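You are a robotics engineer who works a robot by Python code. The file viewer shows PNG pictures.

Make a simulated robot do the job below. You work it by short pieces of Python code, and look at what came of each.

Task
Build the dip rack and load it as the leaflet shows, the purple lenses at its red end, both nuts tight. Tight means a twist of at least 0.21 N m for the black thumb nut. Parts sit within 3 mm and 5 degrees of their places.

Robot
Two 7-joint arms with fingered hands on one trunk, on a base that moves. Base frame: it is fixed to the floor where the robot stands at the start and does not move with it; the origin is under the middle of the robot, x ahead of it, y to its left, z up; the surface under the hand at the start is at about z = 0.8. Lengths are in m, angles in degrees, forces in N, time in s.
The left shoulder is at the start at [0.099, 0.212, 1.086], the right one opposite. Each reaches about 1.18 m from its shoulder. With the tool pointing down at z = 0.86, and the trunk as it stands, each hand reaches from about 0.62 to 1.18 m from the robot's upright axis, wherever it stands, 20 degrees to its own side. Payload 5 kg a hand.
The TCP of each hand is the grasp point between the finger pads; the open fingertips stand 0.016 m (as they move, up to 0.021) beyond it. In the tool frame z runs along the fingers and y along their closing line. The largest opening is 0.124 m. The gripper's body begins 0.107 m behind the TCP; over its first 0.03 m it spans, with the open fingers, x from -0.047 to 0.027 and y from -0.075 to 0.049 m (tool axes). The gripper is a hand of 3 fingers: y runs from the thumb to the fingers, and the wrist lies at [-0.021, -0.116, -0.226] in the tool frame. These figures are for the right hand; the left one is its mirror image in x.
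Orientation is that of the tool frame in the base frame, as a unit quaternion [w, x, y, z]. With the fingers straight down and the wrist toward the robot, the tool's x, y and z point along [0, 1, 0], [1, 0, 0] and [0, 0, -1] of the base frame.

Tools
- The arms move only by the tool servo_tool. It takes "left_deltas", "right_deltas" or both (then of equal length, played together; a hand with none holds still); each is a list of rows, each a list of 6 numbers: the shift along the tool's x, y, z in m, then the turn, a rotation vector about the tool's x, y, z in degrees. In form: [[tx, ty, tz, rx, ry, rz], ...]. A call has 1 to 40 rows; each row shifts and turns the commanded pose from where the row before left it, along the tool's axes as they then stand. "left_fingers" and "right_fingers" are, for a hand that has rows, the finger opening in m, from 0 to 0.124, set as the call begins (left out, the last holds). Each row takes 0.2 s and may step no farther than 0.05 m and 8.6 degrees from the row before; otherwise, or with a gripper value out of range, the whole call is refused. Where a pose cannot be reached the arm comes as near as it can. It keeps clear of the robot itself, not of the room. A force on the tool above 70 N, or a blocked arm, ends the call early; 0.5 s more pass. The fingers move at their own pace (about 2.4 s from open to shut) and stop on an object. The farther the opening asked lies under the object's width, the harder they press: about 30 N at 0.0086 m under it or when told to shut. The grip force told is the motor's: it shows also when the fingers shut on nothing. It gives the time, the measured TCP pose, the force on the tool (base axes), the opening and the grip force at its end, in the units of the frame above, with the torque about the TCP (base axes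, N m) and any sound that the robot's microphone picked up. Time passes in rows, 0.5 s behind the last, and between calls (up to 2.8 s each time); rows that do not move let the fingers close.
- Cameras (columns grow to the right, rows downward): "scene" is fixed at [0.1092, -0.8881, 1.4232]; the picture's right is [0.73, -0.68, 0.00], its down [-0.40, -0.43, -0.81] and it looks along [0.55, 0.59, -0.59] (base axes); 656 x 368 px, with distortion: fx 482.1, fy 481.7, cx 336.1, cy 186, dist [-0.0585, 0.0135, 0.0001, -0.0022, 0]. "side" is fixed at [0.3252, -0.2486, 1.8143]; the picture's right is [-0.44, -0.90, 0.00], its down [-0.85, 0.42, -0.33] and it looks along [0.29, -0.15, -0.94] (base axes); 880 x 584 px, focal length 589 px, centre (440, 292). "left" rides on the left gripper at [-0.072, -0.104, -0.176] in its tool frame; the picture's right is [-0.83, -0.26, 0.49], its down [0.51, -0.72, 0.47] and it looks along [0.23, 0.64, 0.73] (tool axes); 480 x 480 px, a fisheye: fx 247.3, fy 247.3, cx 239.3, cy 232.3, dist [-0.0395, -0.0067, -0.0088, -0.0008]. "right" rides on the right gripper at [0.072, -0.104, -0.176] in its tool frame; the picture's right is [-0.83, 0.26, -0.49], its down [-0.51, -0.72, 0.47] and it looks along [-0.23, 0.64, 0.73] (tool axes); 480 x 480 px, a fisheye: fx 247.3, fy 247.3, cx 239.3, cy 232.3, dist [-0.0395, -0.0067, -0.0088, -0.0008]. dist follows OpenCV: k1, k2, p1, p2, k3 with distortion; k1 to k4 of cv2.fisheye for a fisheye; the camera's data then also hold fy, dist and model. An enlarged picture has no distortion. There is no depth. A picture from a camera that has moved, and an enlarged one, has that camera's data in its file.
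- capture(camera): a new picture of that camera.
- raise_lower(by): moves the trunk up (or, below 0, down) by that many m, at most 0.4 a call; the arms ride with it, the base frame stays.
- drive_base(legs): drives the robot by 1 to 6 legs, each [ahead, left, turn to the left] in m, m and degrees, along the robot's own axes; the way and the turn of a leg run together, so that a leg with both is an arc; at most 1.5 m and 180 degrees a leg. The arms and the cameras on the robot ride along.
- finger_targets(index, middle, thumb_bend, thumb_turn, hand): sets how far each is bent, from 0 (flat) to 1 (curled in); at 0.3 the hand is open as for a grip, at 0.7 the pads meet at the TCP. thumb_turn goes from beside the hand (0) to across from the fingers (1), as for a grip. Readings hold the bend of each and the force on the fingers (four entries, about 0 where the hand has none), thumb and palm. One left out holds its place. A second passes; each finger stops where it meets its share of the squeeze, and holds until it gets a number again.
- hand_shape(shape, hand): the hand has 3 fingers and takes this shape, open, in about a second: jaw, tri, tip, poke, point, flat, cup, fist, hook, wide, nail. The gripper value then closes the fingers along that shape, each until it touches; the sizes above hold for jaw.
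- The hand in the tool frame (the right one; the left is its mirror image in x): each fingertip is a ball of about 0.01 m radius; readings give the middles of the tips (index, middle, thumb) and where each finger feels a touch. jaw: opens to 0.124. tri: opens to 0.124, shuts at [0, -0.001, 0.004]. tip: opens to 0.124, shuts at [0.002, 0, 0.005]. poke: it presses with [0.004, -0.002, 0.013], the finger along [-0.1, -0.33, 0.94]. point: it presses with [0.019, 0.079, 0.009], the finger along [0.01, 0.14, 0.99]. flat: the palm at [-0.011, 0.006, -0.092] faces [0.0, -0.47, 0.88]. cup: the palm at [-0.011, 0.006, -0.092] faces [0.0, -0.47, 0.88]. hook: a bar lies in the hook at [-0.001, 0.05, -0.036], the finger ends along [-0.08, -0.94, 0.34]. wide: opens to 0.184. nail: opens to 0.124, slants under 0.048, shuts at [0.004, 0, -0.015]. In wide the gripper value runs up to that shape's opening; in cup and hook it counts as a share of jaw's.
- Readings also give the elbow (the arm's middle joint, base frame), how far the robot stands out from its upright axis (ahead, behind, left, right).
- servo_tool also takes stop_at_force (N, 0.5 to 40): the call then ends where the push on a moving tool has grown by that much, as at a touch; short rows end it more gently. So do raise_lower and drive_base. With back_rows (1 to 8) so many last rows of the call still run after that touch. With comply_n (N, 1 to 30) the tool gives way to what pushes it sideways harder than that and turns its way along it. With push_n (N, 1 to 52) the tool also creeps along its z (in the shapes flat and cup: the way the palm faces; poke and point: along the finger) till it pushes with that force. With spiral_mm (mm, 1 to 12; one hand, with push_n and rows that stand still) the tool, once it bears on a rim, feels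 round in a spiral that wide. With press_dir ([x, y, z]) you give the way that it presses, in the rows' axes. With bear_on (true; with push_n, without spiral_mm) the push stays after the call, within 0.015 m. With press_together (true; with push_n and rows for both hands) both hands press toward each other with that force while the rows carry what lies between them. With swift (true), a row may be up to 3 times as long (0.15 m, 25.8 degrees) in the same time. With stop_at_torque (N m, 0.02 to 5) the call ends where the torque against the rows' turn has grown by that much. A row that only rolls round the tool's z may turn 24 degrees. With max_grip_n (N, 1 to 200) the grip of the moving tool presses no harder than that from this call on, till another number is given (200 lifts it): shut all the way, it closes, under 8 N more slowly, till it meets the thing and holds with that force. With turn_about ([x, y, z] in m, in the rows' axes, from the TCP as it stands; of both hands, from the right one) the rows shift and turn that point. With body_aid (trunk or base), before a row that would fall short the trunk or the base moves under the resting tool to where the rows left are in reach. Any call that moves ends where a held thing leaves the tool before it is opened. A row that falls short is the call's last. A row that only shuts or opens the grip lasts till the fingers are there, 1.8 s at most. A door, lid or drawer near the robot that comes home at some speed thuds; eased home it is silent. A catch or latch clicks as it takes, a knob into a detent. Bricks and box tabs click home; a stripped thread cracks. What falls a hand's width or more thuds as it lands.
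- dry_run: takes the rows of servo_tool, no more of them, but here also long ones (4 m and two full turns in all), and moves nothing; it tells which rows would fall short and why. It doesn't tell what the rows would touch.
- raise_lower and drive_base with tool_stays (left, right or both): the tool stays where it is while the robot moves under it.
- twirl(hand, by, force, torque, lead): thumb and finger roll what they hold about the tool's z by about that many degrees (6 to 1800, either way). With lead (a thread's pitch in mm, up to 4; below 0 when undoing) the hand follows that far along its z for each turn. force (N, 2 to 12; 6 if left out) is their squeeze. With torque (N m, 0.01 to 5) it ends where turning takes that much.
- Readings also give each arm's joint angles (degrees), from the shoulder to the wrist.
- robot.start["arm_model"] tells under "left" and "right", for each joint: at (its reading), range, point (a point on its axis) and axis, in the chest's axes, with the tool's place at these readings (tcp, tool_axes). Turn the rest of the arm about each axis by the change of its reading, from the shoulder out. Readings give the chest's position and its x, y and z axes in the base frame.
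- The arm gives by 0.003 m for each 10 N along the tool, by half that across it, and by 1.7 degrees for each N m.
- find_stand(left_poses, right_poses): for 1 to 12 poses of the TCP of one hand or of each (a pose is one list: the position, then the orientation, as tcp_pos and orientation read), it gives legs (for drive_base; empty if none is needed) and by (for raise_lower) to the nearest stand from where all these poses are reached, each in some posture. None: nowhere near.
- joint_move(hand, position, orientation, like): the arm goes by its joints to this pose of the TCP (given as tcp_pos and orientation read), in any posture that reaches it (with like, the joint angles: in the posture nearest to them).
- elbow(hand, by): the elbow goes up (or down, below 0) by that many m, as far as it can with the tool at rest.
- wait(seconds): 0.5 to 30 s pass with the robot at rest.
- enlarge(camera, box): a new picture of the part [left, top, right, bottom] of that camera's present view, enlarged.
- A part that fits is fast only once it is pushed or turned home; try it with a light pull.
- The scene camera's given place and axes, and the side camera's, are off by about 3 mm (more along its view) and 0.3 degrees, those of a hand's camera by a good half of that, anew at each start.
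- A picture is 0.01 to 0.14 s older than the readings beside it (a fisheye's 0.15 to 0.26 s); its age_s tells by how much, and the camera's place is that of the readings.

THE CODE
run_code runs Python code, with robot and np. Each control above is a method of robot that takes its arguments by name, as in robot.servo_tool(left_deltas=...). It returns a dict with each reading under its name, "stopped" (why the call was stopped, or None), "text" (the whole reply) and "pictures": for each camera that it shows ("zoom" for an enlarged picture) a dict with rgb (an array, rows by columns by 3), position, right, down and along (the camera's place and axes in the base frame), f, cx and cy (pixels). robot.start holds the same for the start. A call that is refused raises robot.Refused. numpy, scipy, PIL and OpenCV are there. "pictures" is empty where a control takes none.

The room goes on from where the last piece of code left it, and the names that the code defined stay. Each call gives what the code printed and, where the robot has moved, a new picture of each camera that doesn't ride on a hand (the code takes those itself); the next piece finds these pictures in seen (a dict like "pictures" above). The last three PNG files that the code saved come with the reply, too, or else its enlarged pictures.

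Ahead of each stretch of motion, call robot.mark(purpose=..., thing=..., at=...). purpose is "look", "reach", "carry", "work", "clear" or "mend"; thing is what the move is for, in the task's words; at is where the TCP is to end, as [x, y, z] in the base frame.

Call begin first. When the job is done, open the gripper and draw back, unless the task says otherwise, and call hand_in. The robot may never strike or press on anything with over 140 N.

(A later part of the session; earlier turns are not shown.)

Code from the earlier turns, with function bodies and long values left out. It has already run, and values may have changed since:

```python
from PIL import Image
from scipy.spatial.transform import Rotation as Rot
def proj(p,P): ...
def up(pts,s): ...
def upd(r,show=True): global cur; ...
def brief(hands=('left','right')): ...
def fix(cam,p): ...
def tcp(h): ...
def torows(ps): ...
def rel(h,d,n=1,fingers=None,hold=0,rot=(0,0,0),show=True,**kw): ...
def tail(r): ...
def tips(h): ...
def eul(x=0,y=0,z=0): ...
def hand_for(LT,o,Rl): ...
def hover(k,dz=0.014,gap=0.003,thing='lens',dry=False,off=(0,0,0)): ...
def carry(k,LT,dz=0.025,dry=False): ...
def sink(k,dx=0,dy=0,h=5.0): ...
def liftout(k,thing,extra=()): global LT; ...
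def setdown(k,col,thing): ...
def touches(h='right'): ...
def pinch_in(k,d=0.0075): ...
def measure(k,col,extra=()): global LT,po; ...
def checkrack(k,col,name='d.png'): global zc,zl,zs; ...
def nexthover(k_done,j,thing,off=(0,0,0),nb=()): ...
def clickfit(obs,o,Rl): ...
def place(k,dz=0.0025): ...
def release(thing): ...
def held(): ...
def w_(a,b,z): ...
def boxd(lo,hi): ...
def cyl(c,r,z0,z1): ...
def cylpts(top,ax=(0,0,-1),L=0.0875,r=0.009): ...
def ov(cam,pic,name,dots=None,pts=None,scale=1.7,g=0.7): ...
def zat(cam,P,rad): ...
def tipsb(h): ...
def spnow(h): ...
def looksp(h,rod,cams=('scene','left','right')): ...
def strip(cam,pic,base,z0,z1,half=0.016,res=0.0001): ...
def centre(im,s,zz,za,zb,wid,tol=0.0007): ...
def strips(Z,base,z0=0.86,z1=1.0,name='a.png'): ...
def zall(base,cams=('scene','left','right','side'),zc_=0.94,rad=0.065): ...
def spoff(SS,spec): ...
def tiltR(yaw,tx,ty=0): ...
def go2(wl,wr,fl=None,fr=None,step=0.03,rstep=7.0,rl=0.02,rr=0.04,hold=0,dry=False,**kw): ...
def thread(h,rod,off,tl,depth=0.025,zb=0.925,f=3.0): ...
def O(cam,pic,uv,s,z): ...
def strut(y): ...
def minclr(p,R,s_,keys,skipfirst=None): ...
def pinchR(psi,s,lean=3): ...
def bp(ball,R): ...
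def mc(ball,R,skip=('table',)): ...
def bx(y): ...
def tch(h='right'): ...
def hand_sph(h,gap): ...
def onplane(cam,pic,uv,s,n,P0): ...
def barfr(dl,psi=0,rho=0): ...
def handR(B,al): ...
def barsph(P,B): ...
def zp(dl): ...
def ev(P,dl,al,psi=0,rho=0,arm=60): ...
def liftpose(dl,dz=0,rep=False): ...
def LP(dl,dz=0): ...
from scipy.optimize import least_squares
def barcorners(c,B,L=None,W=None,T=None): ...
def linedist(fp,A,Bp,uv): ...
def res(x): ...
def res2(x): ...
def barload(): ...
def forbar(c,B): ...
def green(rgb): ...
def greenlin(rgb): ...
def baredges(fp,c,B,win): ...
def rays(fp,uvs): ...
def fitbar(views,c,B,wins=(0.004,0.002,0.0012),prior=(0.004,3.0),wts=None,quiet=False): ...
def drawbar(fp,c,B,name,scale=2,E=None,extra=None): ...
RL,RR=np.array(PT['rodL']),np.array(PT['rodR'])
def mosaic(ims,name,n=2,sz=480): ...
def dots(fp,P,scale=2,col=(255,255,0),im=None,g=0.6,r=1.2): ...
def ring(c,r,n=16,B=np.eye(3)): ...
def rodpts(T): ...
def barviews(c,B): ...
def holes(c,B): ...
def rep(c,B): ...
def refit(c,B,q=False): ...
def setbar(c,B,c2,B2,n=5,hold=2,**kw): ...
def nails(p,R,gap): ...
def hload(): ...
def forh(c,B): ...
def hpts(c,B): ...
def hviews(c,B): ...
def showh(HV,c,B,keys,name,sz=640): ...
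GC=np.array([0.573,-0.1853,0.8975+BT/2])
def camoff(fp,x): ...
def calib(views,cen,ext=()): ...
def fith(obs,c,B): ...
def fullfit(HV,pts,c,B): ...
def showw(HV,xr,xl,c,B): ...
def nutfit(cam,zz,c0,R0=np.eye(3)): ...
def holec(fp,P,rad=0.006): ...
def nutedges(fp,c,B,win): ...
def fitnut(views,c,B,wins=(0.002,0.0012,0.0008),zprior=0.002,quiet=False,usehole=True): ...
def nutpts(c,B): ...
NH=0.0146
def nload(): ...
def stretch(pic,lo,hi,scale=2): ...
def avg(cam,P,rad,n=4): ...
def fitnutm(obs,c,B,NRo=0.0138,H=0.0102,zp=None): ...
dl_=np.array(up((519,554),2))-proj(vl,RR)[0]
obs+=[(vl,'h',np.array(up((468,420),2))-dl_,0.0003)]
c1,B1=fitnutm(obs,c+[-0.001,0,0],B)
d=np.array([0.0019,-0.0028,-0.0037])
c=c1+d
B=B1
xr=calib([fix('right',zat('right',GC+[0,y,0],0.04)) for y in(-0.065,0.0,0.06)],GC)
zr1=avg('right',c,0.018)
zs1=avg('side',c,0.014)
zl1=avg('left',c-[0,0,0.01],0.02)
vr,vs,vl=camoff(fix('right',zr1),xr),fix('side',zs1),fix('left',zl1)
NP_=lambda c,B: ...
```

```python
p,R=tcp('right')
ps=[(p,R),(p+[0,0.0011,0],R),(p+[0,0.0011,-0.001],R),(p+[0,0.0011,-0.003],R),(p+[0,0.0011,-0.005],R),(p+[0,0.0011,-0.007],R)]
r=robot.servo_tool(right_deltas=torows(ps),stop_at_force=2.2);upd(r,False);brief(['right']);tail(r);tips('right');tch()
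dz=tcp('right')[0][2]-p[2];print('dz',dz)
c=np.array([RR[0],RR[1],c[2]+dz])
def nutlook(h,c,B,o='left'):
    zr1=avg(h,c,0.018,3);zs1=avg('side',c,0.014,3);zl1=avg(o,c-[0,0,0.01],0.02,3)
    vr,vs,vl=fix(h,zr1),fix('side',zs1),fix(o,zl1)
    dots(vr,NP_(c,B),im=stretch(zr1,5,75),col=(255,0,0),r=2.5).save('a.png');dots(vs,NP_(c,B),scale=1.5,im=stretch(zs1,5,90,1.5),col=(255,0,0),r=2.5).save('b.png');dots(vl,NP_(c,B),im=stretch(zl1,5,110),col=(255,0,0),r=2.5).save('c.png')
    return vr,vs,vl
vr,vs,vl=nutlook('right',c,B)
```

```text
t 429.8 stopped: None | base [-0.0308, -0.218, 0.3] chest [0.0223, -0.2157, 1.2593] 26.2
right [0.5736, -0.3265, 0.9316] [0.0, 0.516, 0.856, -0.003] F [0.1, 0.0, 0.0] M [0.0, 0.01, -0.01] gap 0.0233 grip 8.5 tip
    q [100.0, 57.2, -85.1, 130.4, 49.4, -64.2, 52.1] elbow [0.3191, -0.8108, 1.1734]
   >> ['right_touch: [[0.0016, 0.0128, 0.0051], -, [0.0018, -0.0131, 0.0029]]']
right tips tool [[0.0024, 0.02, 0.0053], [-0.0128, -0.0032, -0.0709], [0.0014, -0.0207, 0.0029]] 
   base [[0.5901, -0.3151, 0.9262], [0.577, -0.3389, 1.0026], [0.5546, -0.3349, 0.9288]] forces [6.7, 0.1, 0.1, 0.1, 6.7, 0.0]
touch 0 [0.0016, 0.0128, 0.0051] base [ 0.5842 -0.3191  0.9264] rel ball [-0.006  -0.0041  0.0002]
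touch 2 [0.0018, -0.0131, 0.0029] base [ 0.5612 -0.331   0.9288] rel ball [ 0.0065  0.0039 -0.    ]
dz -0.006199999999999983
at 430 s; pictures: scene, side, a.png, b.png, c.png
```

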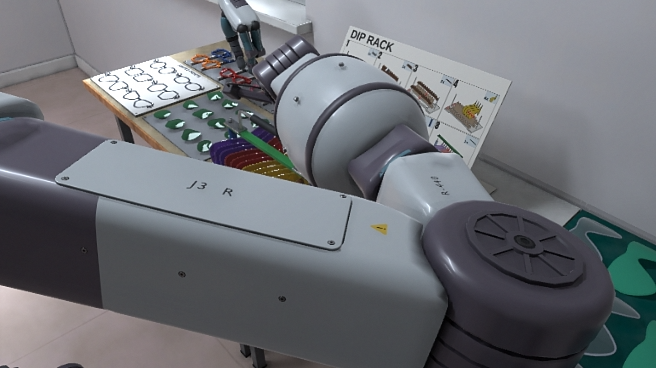

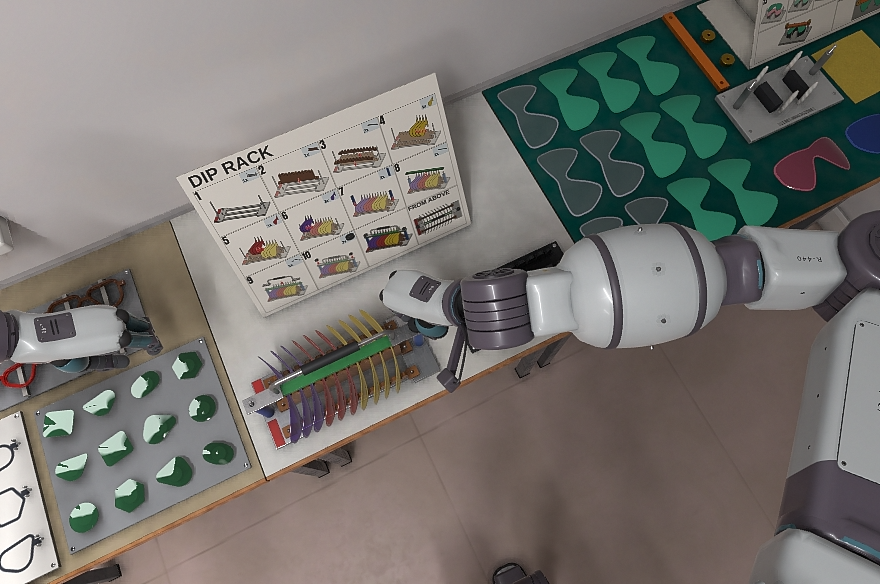

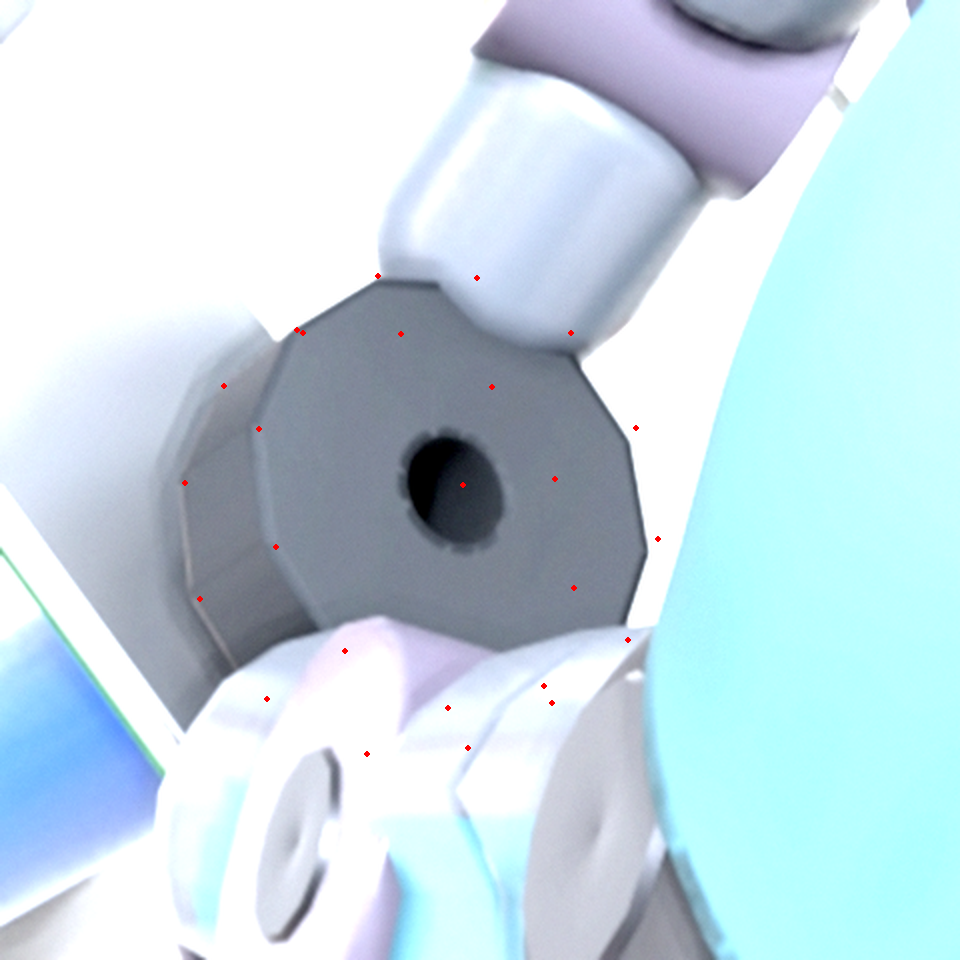

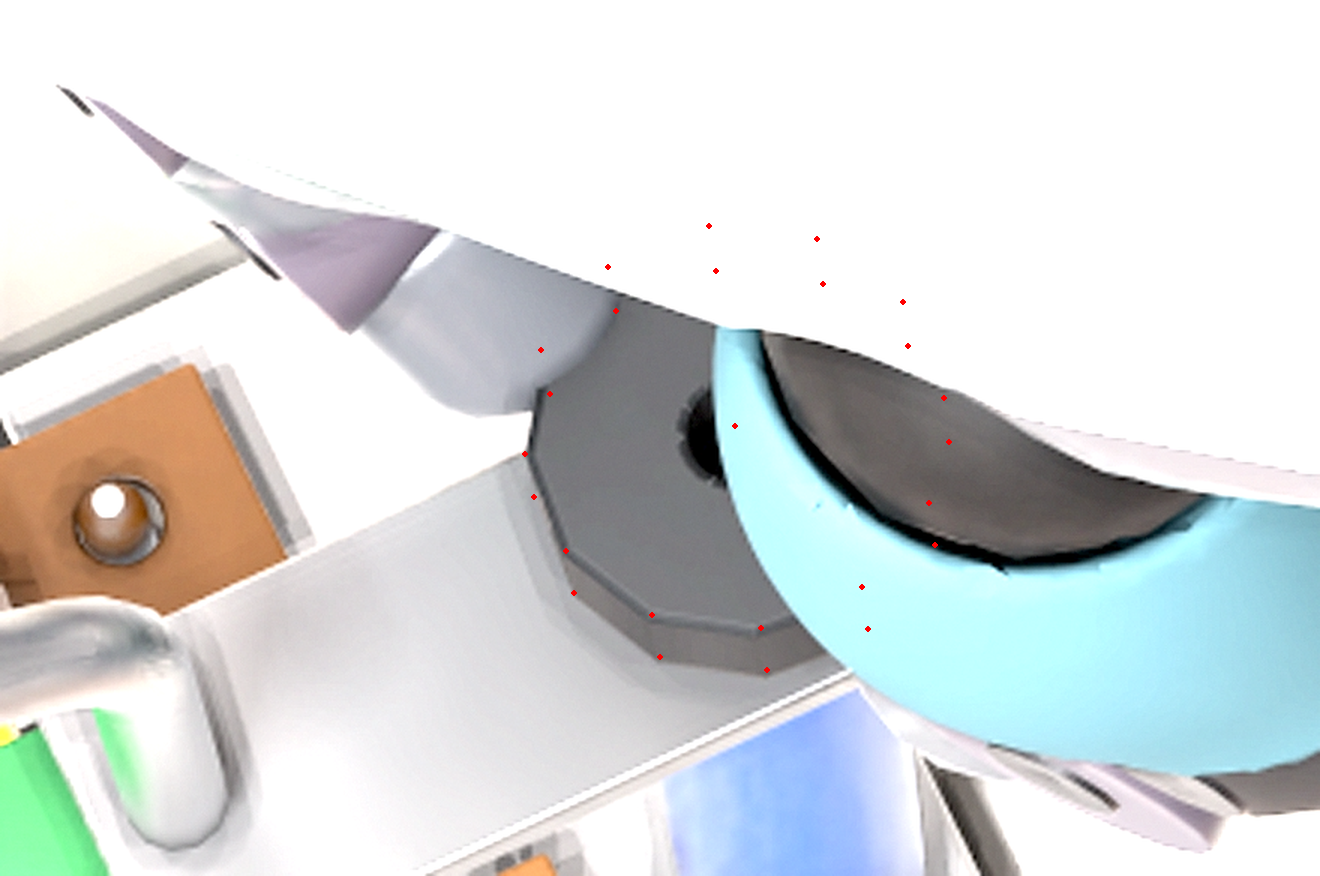

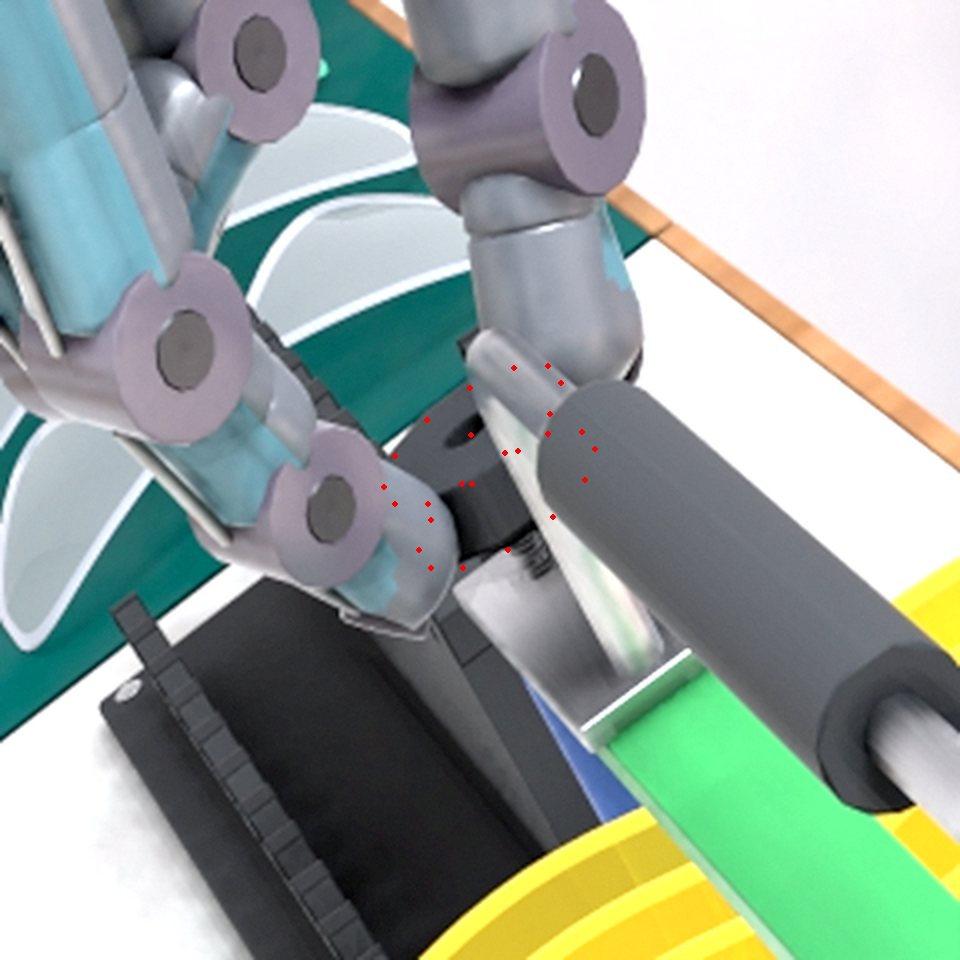

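```python
p,R=tcp('right')
r=rel('right',[0,0,-0.006],n=4,stop_at_force=2.2);tips('right');tch()
dz=tcp('right')[0][2]-p[2];print('dz',dz)
c=np.array([RR[0],RR[1],c[2]+dz]);print(c)
vr,vs,vl=nutlook('right',c,B)
```

```text
t 430.9 stopped: stopped in row 3 (right hand): the force on the tool changed by as much as was asked; the commanded pose now lies on the row's line, as far along as the tool got | base [-0.0308, -0.2179, 0.3] chest [0.0223, -0.2157, 1.2593] 26.2
right [0.5734, -0.3262, 0.9292] [0.0, 0.516, 0.856, -0.002] F [0.7, 0.6, 1.2] M [0.01, -0.04, -0.02] gap 0.0233 grip 7.7 tip
    q [99.7, 57.2, -85.0, 130.3, 49.0, -64.1, 52.1] elbow [0.3178, -0.8099, 1.1688]
   >> ["stopped in row 3 (right hand): the force on the tool changed by as much as was asked; the commanded pose now lies on the row's line, as far along as the tool got", 'right_touch: [[0.0011, 0.0136, 0.0055], -, [0.001, -0.0131, 0.0029]]']
right tips tool [[0.0024, 0.02, 0.0053], [-0.0128, -0.0032, -0.0709], [0.0011, -0.0217, 0.0025]] 
   base [[0.59, -0.3148, 0.9238], [0.5767, -0.3388, 1.0001], [0.5537, -0.3354, 0.9268]] forces [6.8, 0.1, 0.0, 0.0, 6.6, 0.0]
touch 0 [0.0011, 0.0136, 0.0055] base [ 0.5849 -0.3189  0.9237] rel ball [-0.0051 -0.0041 -0.0002]
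touch 2 [0.001, -0.0131, 0.0029] base [ 0.5613 -0.3314  0.9263] rel ball [ 0.0077  0.0039 -0.0004]
dz -0.0023999999999999577
[ 0.5729 -0.3248  0.9284]
at 431 s; pictures: scene, side, a.png, b.png, c.png
```

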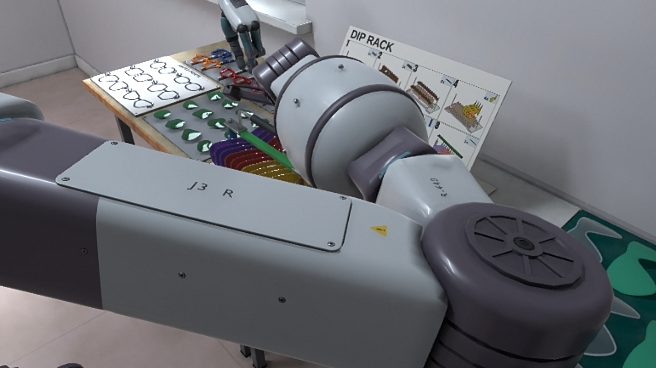

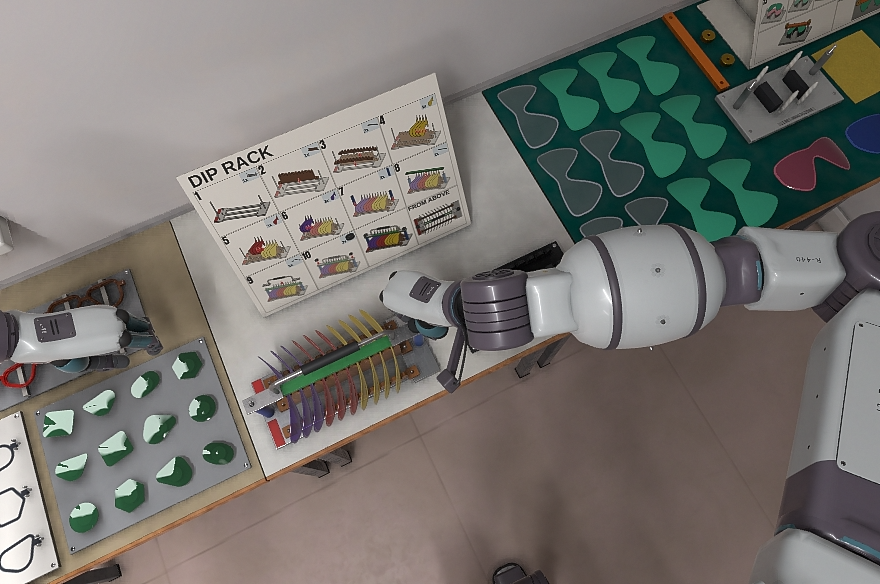

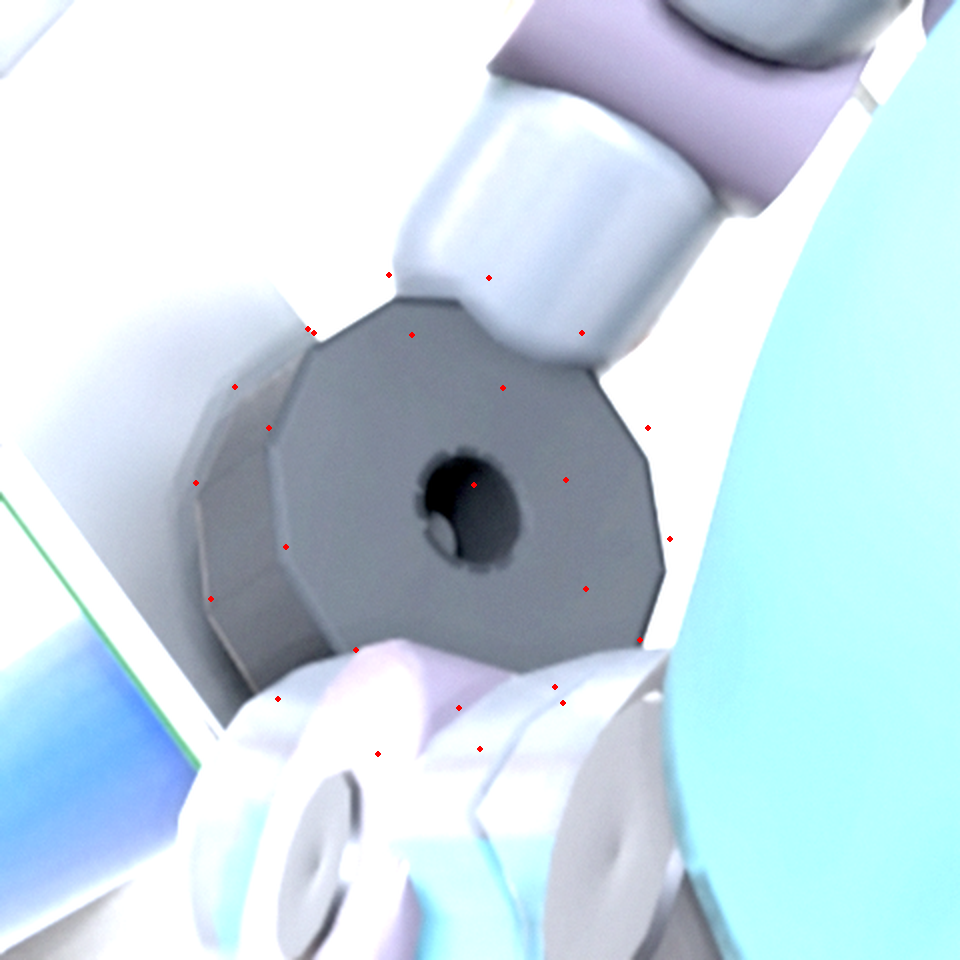

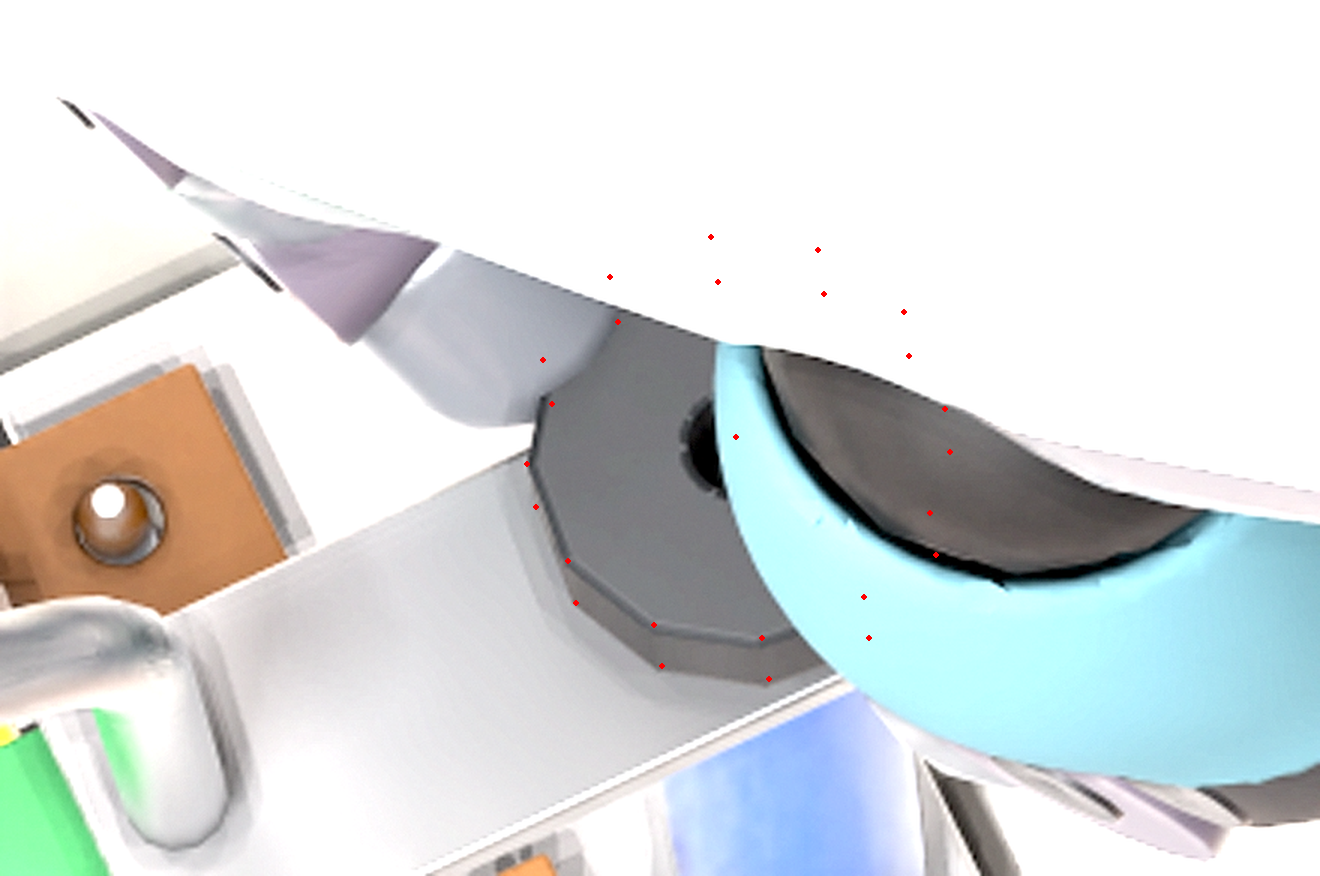

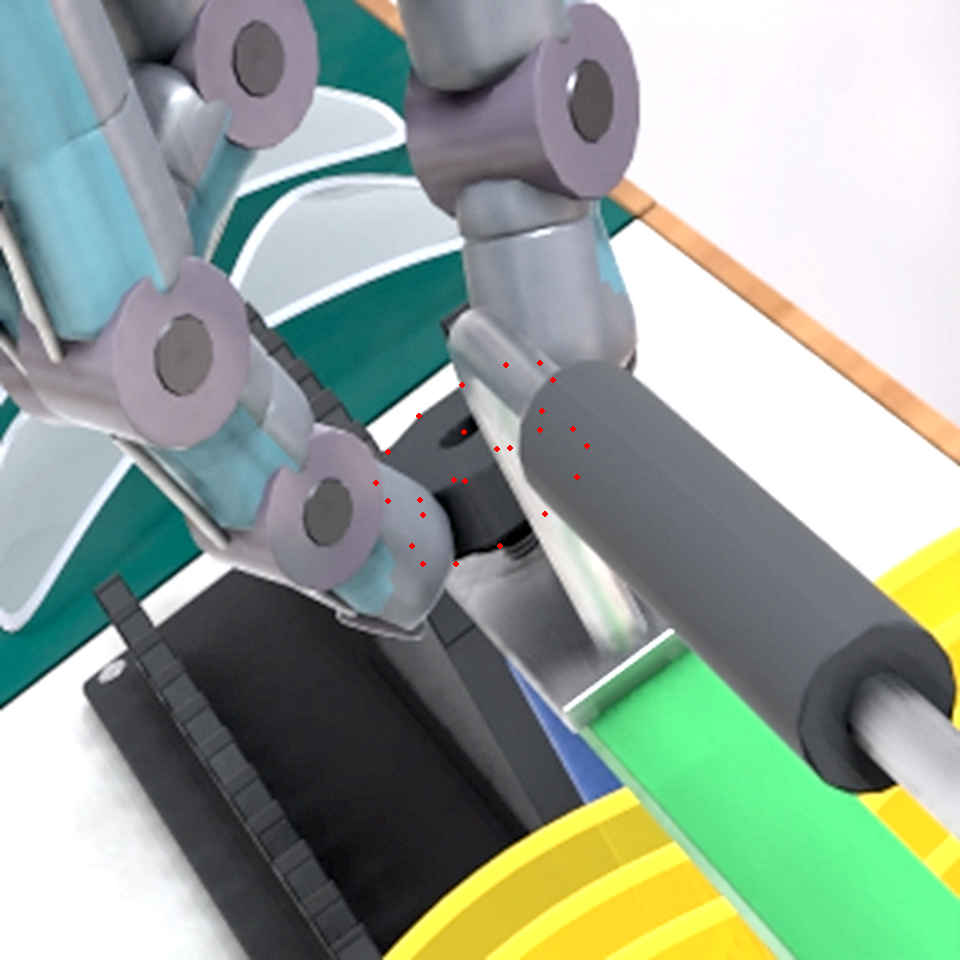

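```python
robot.mark(purpose='work',thing='black thumb nut',at=[round(RR[0],4),round(RR[1],4),0.924])
r=robot.servo_tool(right_deltas=[[0,0,0,0,0,a] for a in(3,6,7,6,4)],push_n=2,turn_about=[0.0012,0.0,0.0],stop_at_torque=0.1);upd(r,False);brief(['right']);tail(r);tips('right')
r=robot.twirl(hand='right',by=360,force=6,torque=0.12,lead=1.5);upd(r,False);print(r['text'][-900:]);brief(['right']);tips('right')
vr,vs,vl=nutlook('right',c-[0,0,0.001],B)
```

```text
t 432.4 stopped: None | base [-0.0308, -0.2179, 0.3] chest [0.0219, -0.2154, 1.2593] 26.2
right [0.5741, -0.326, 0.9289] [-0.001, 0.696, 0.718, 0.002] F [-1.2, 0.8, 2.4] M [0.02, -0.02, 0.0] gap 0.0234 grip 8.1 tip
    q [96.5, 51.7, -82.5, 132.7, 39.3, -84.6, 79.5] elbow [0.3476, -0.78, 1.1446]
   >> ['right_touch: [[0.0014, 0.0137, 0.0052], -, [0.0008, -0.0133, 0.0029]]']
right tips tool [[0.0024, 0.02, 0.0053], [-0.0128, -0.0032, -0.0709], [0.0003, -0.0218, 0.0022]] 
   base [[0.594, -0.323, 0.9236], [0.5712, -0.3392, 0.9997], [0.5523, -0.3264, 0.9267]] forces [6.9, 0.1, 0.0, 0.0, 7.3, 0.1]
 angles: [108.4, 57.7, -86.5, 86.1, 125.6, -70.3, -72.2]
left_elbow: [0.3213, 0.3815, 1.2143]
right_tcp_pos: [0.5733, -0.3259, 0.9261]
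right_orientation: [0.001, 0.696, 0.718, 0.001]
right_contact_force: [0.6, 0.7, -0.1]
right_moment: [-0.02, 0.01, 0.0]
right_finger_gap: 0.0244
right_finger_force: 0.0
right_shape: tip
right_bend: [0.62, 0.95, 0.64, 1.0]
right_finger forces: [0.1, 0.1, 0.0, 0.0, 0.0, 0.0]
right_fingertips: [[0.01, 0.0217, 0.0048], [-0.0134, -0.0032, -0.0619], [-0.0088, -0.0229, 0.0039]]
right_joint angles: [96.4, 51.6, -82.7, 132.6, 39.0, -84.5, 79.3]
right_elbow: [0.3505, -0.7785, 1.1466]
trunk travel left (down, up): [-0.444, 0.119]
robot x, y, heading: [-0.0308, -0.218, 0.3]
stands out: [0.816, 0.26, 0.676, 0.645]
chest position: [0.0224, -0.2158, 1.2593]
chest axes: [[0.897, 0.0021, -0.442], [-0.0023, 1.0, 0.0], [0.442, 0.001, 0.897]]
fingers rolled: 361.0
strokes: 10
t 452.9 stopped: None | base [-0.0308, -0.218, 0.3] chest [0.0224, -0.2158, 1.2593] 26.2
right [0.5733, -0.3259, 0.9261] [0.001, 0.696, 0.718, 0.001] F [0.6, 0.7, -0.1] M [-0.02, 0.01, 0.0] gap 0.0244 grip 0.0 tip
    q [96.4, 51.6, -82.7, 132.6, 39.0, -84.5, 79.3] elbow [0.3505, -0.7785, 1.1466]
right tips tool [[0.01, 0.0217, 0.0048], [-0.0134, -0.0032, -0.0619], [-0.0088, -0.0229, 0.0039]] 
   base [[0.5947, -0.3152, 0.9214], [0.5703, -0.3394, 0.988], [0.5507, -0.3354, 0.9221]] forces [0.1, 0.1, 0.0, 0.0, 0.0, 0.0]
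at 453 s; pictures: scene, side, a.png, b.png, c.png
```

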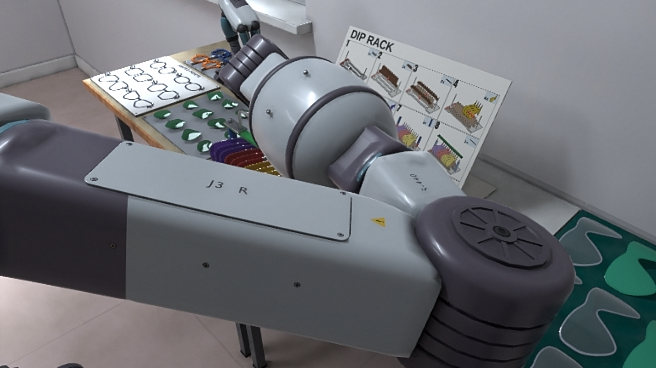

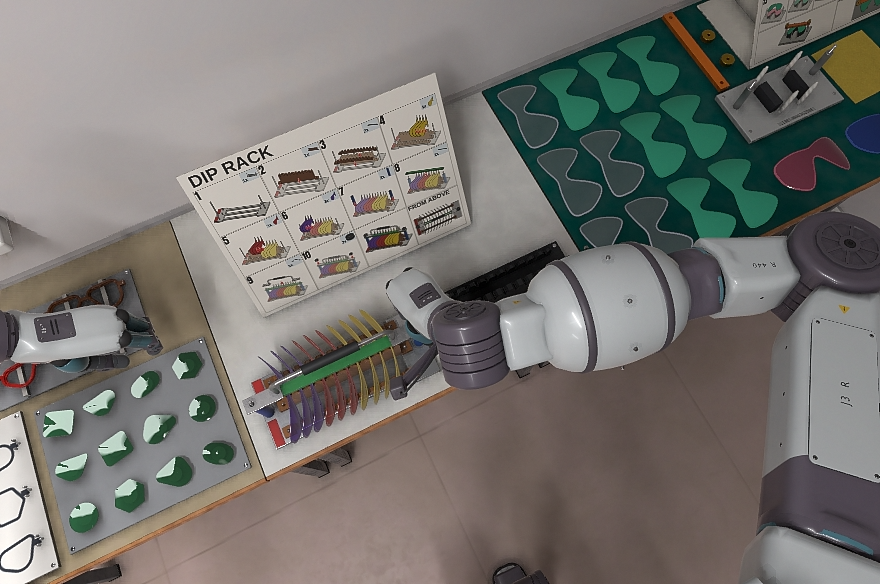

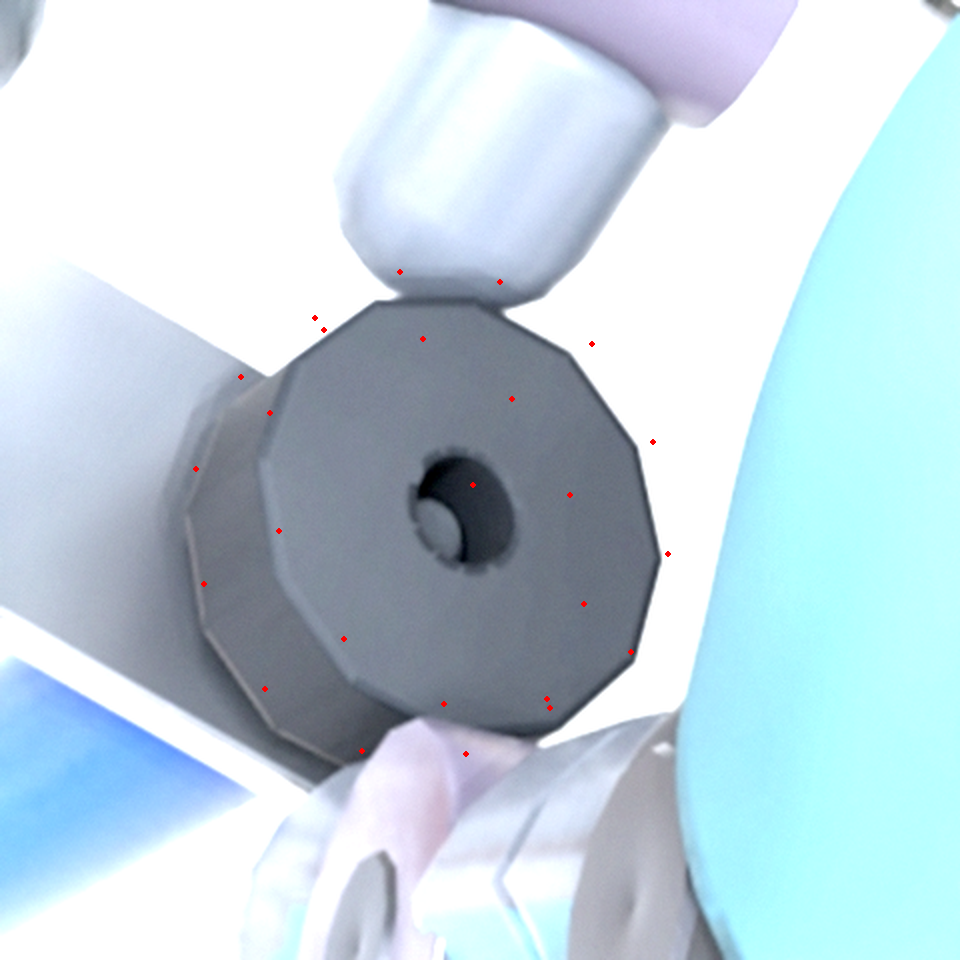

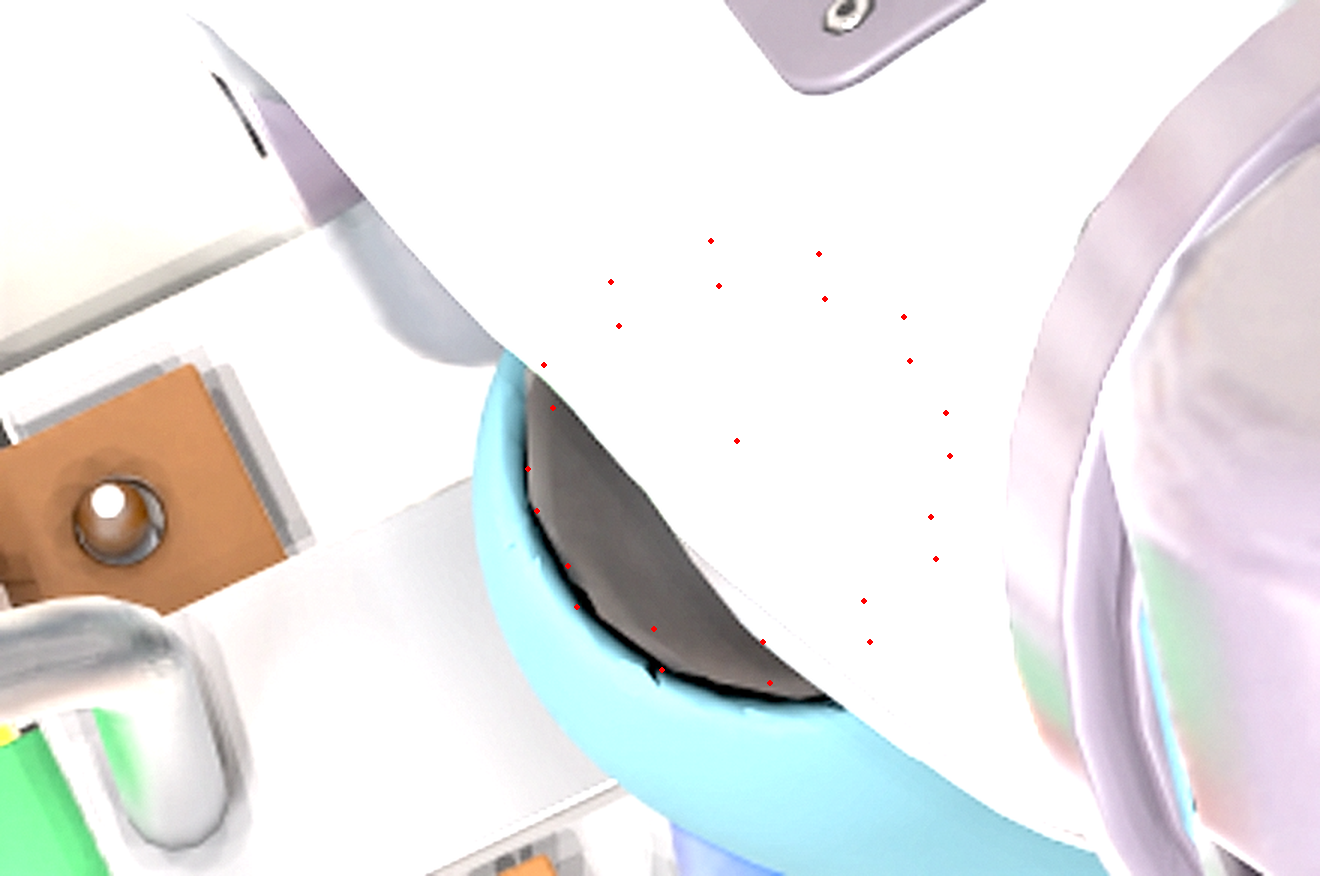

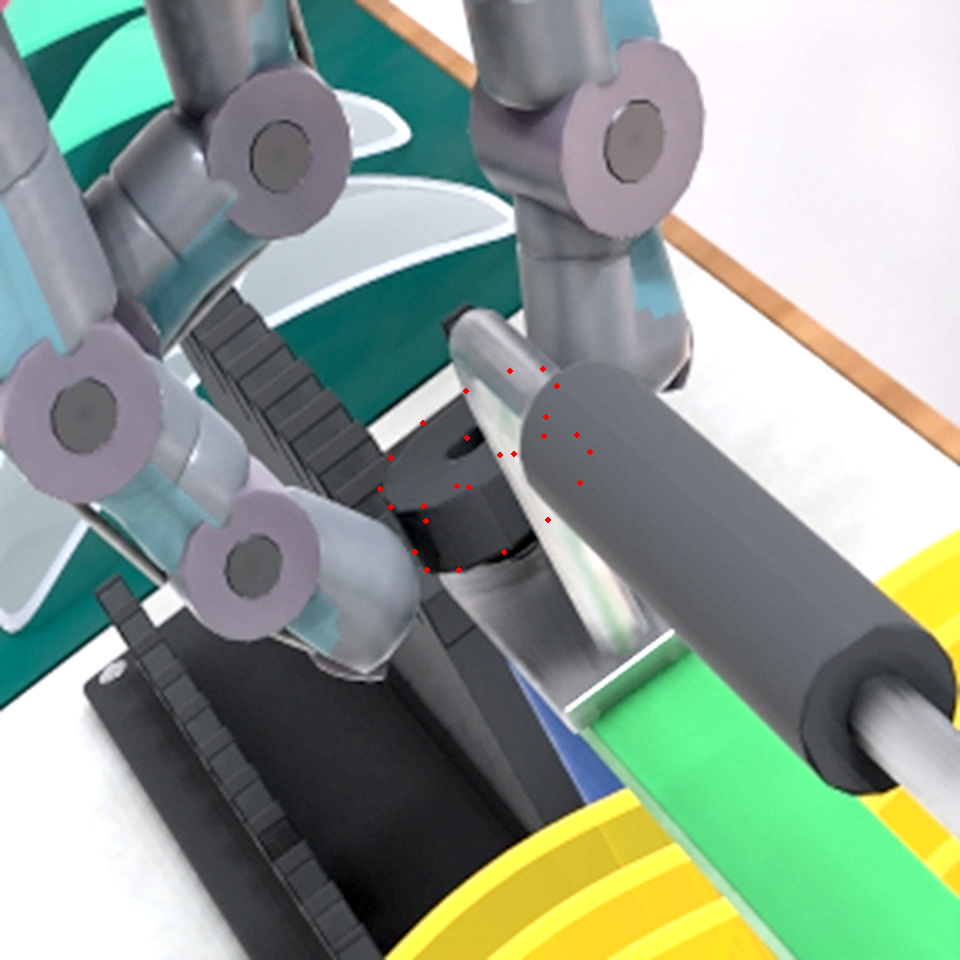

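```python
def tw(h,**kw):
    r=robot.twirl(hand=h,**kw);upd(r,False)
    keep=[l for l in r['text'].split('\n') if not l.startswith(('left_','right_','trunk','robot x','stands','chest'))];print(keep);brief([h]);tips(h);return r
r=tw('right',by=1080,force=7,torque=0.28,lead=1.0)
vr,vs,vl=nutlook('right',np.array([RR[0],RR[1],0.9236]),B)
```

```text
['t: 541.3', 'fingers rolled: 897.0', 'strokes: 20']
t 541.3 stopped: None | base [-0.0308, -0.218, 0.3] chest [0.0205, -0.2171, 1.2615] 26.0
right [0.5821, -0.3204, 0.9234] [0.003, 0.894, 0.448, 0.003] F [-0.1, 0.5, -0.1] M [0.02, 0.03, 0.04] gap 0.0755 grip 0.1 tip
    q [91.9, 39.0, -78.3, 127.0, 37.8, -115.2, 111.4] elbow [0.4031, -0.7021, 1.0982]
right tips tool [[0.0004, 0.0477, 0.0051], [-0.0133, -0.0054, -0.0577], [0.0003, -0.0502, 0.0024]] 
   base [[0.6206, -0.3486, 0.9187], [0.5693, -0.3277, 0.981], [0.5421, -0.2901, 0.9206]] forces [0.0, 0.0, 0.0, 0.0, 0.0, 0.0]
at 541 s; pictures: scene, side, a.png, b.png, c.png
```

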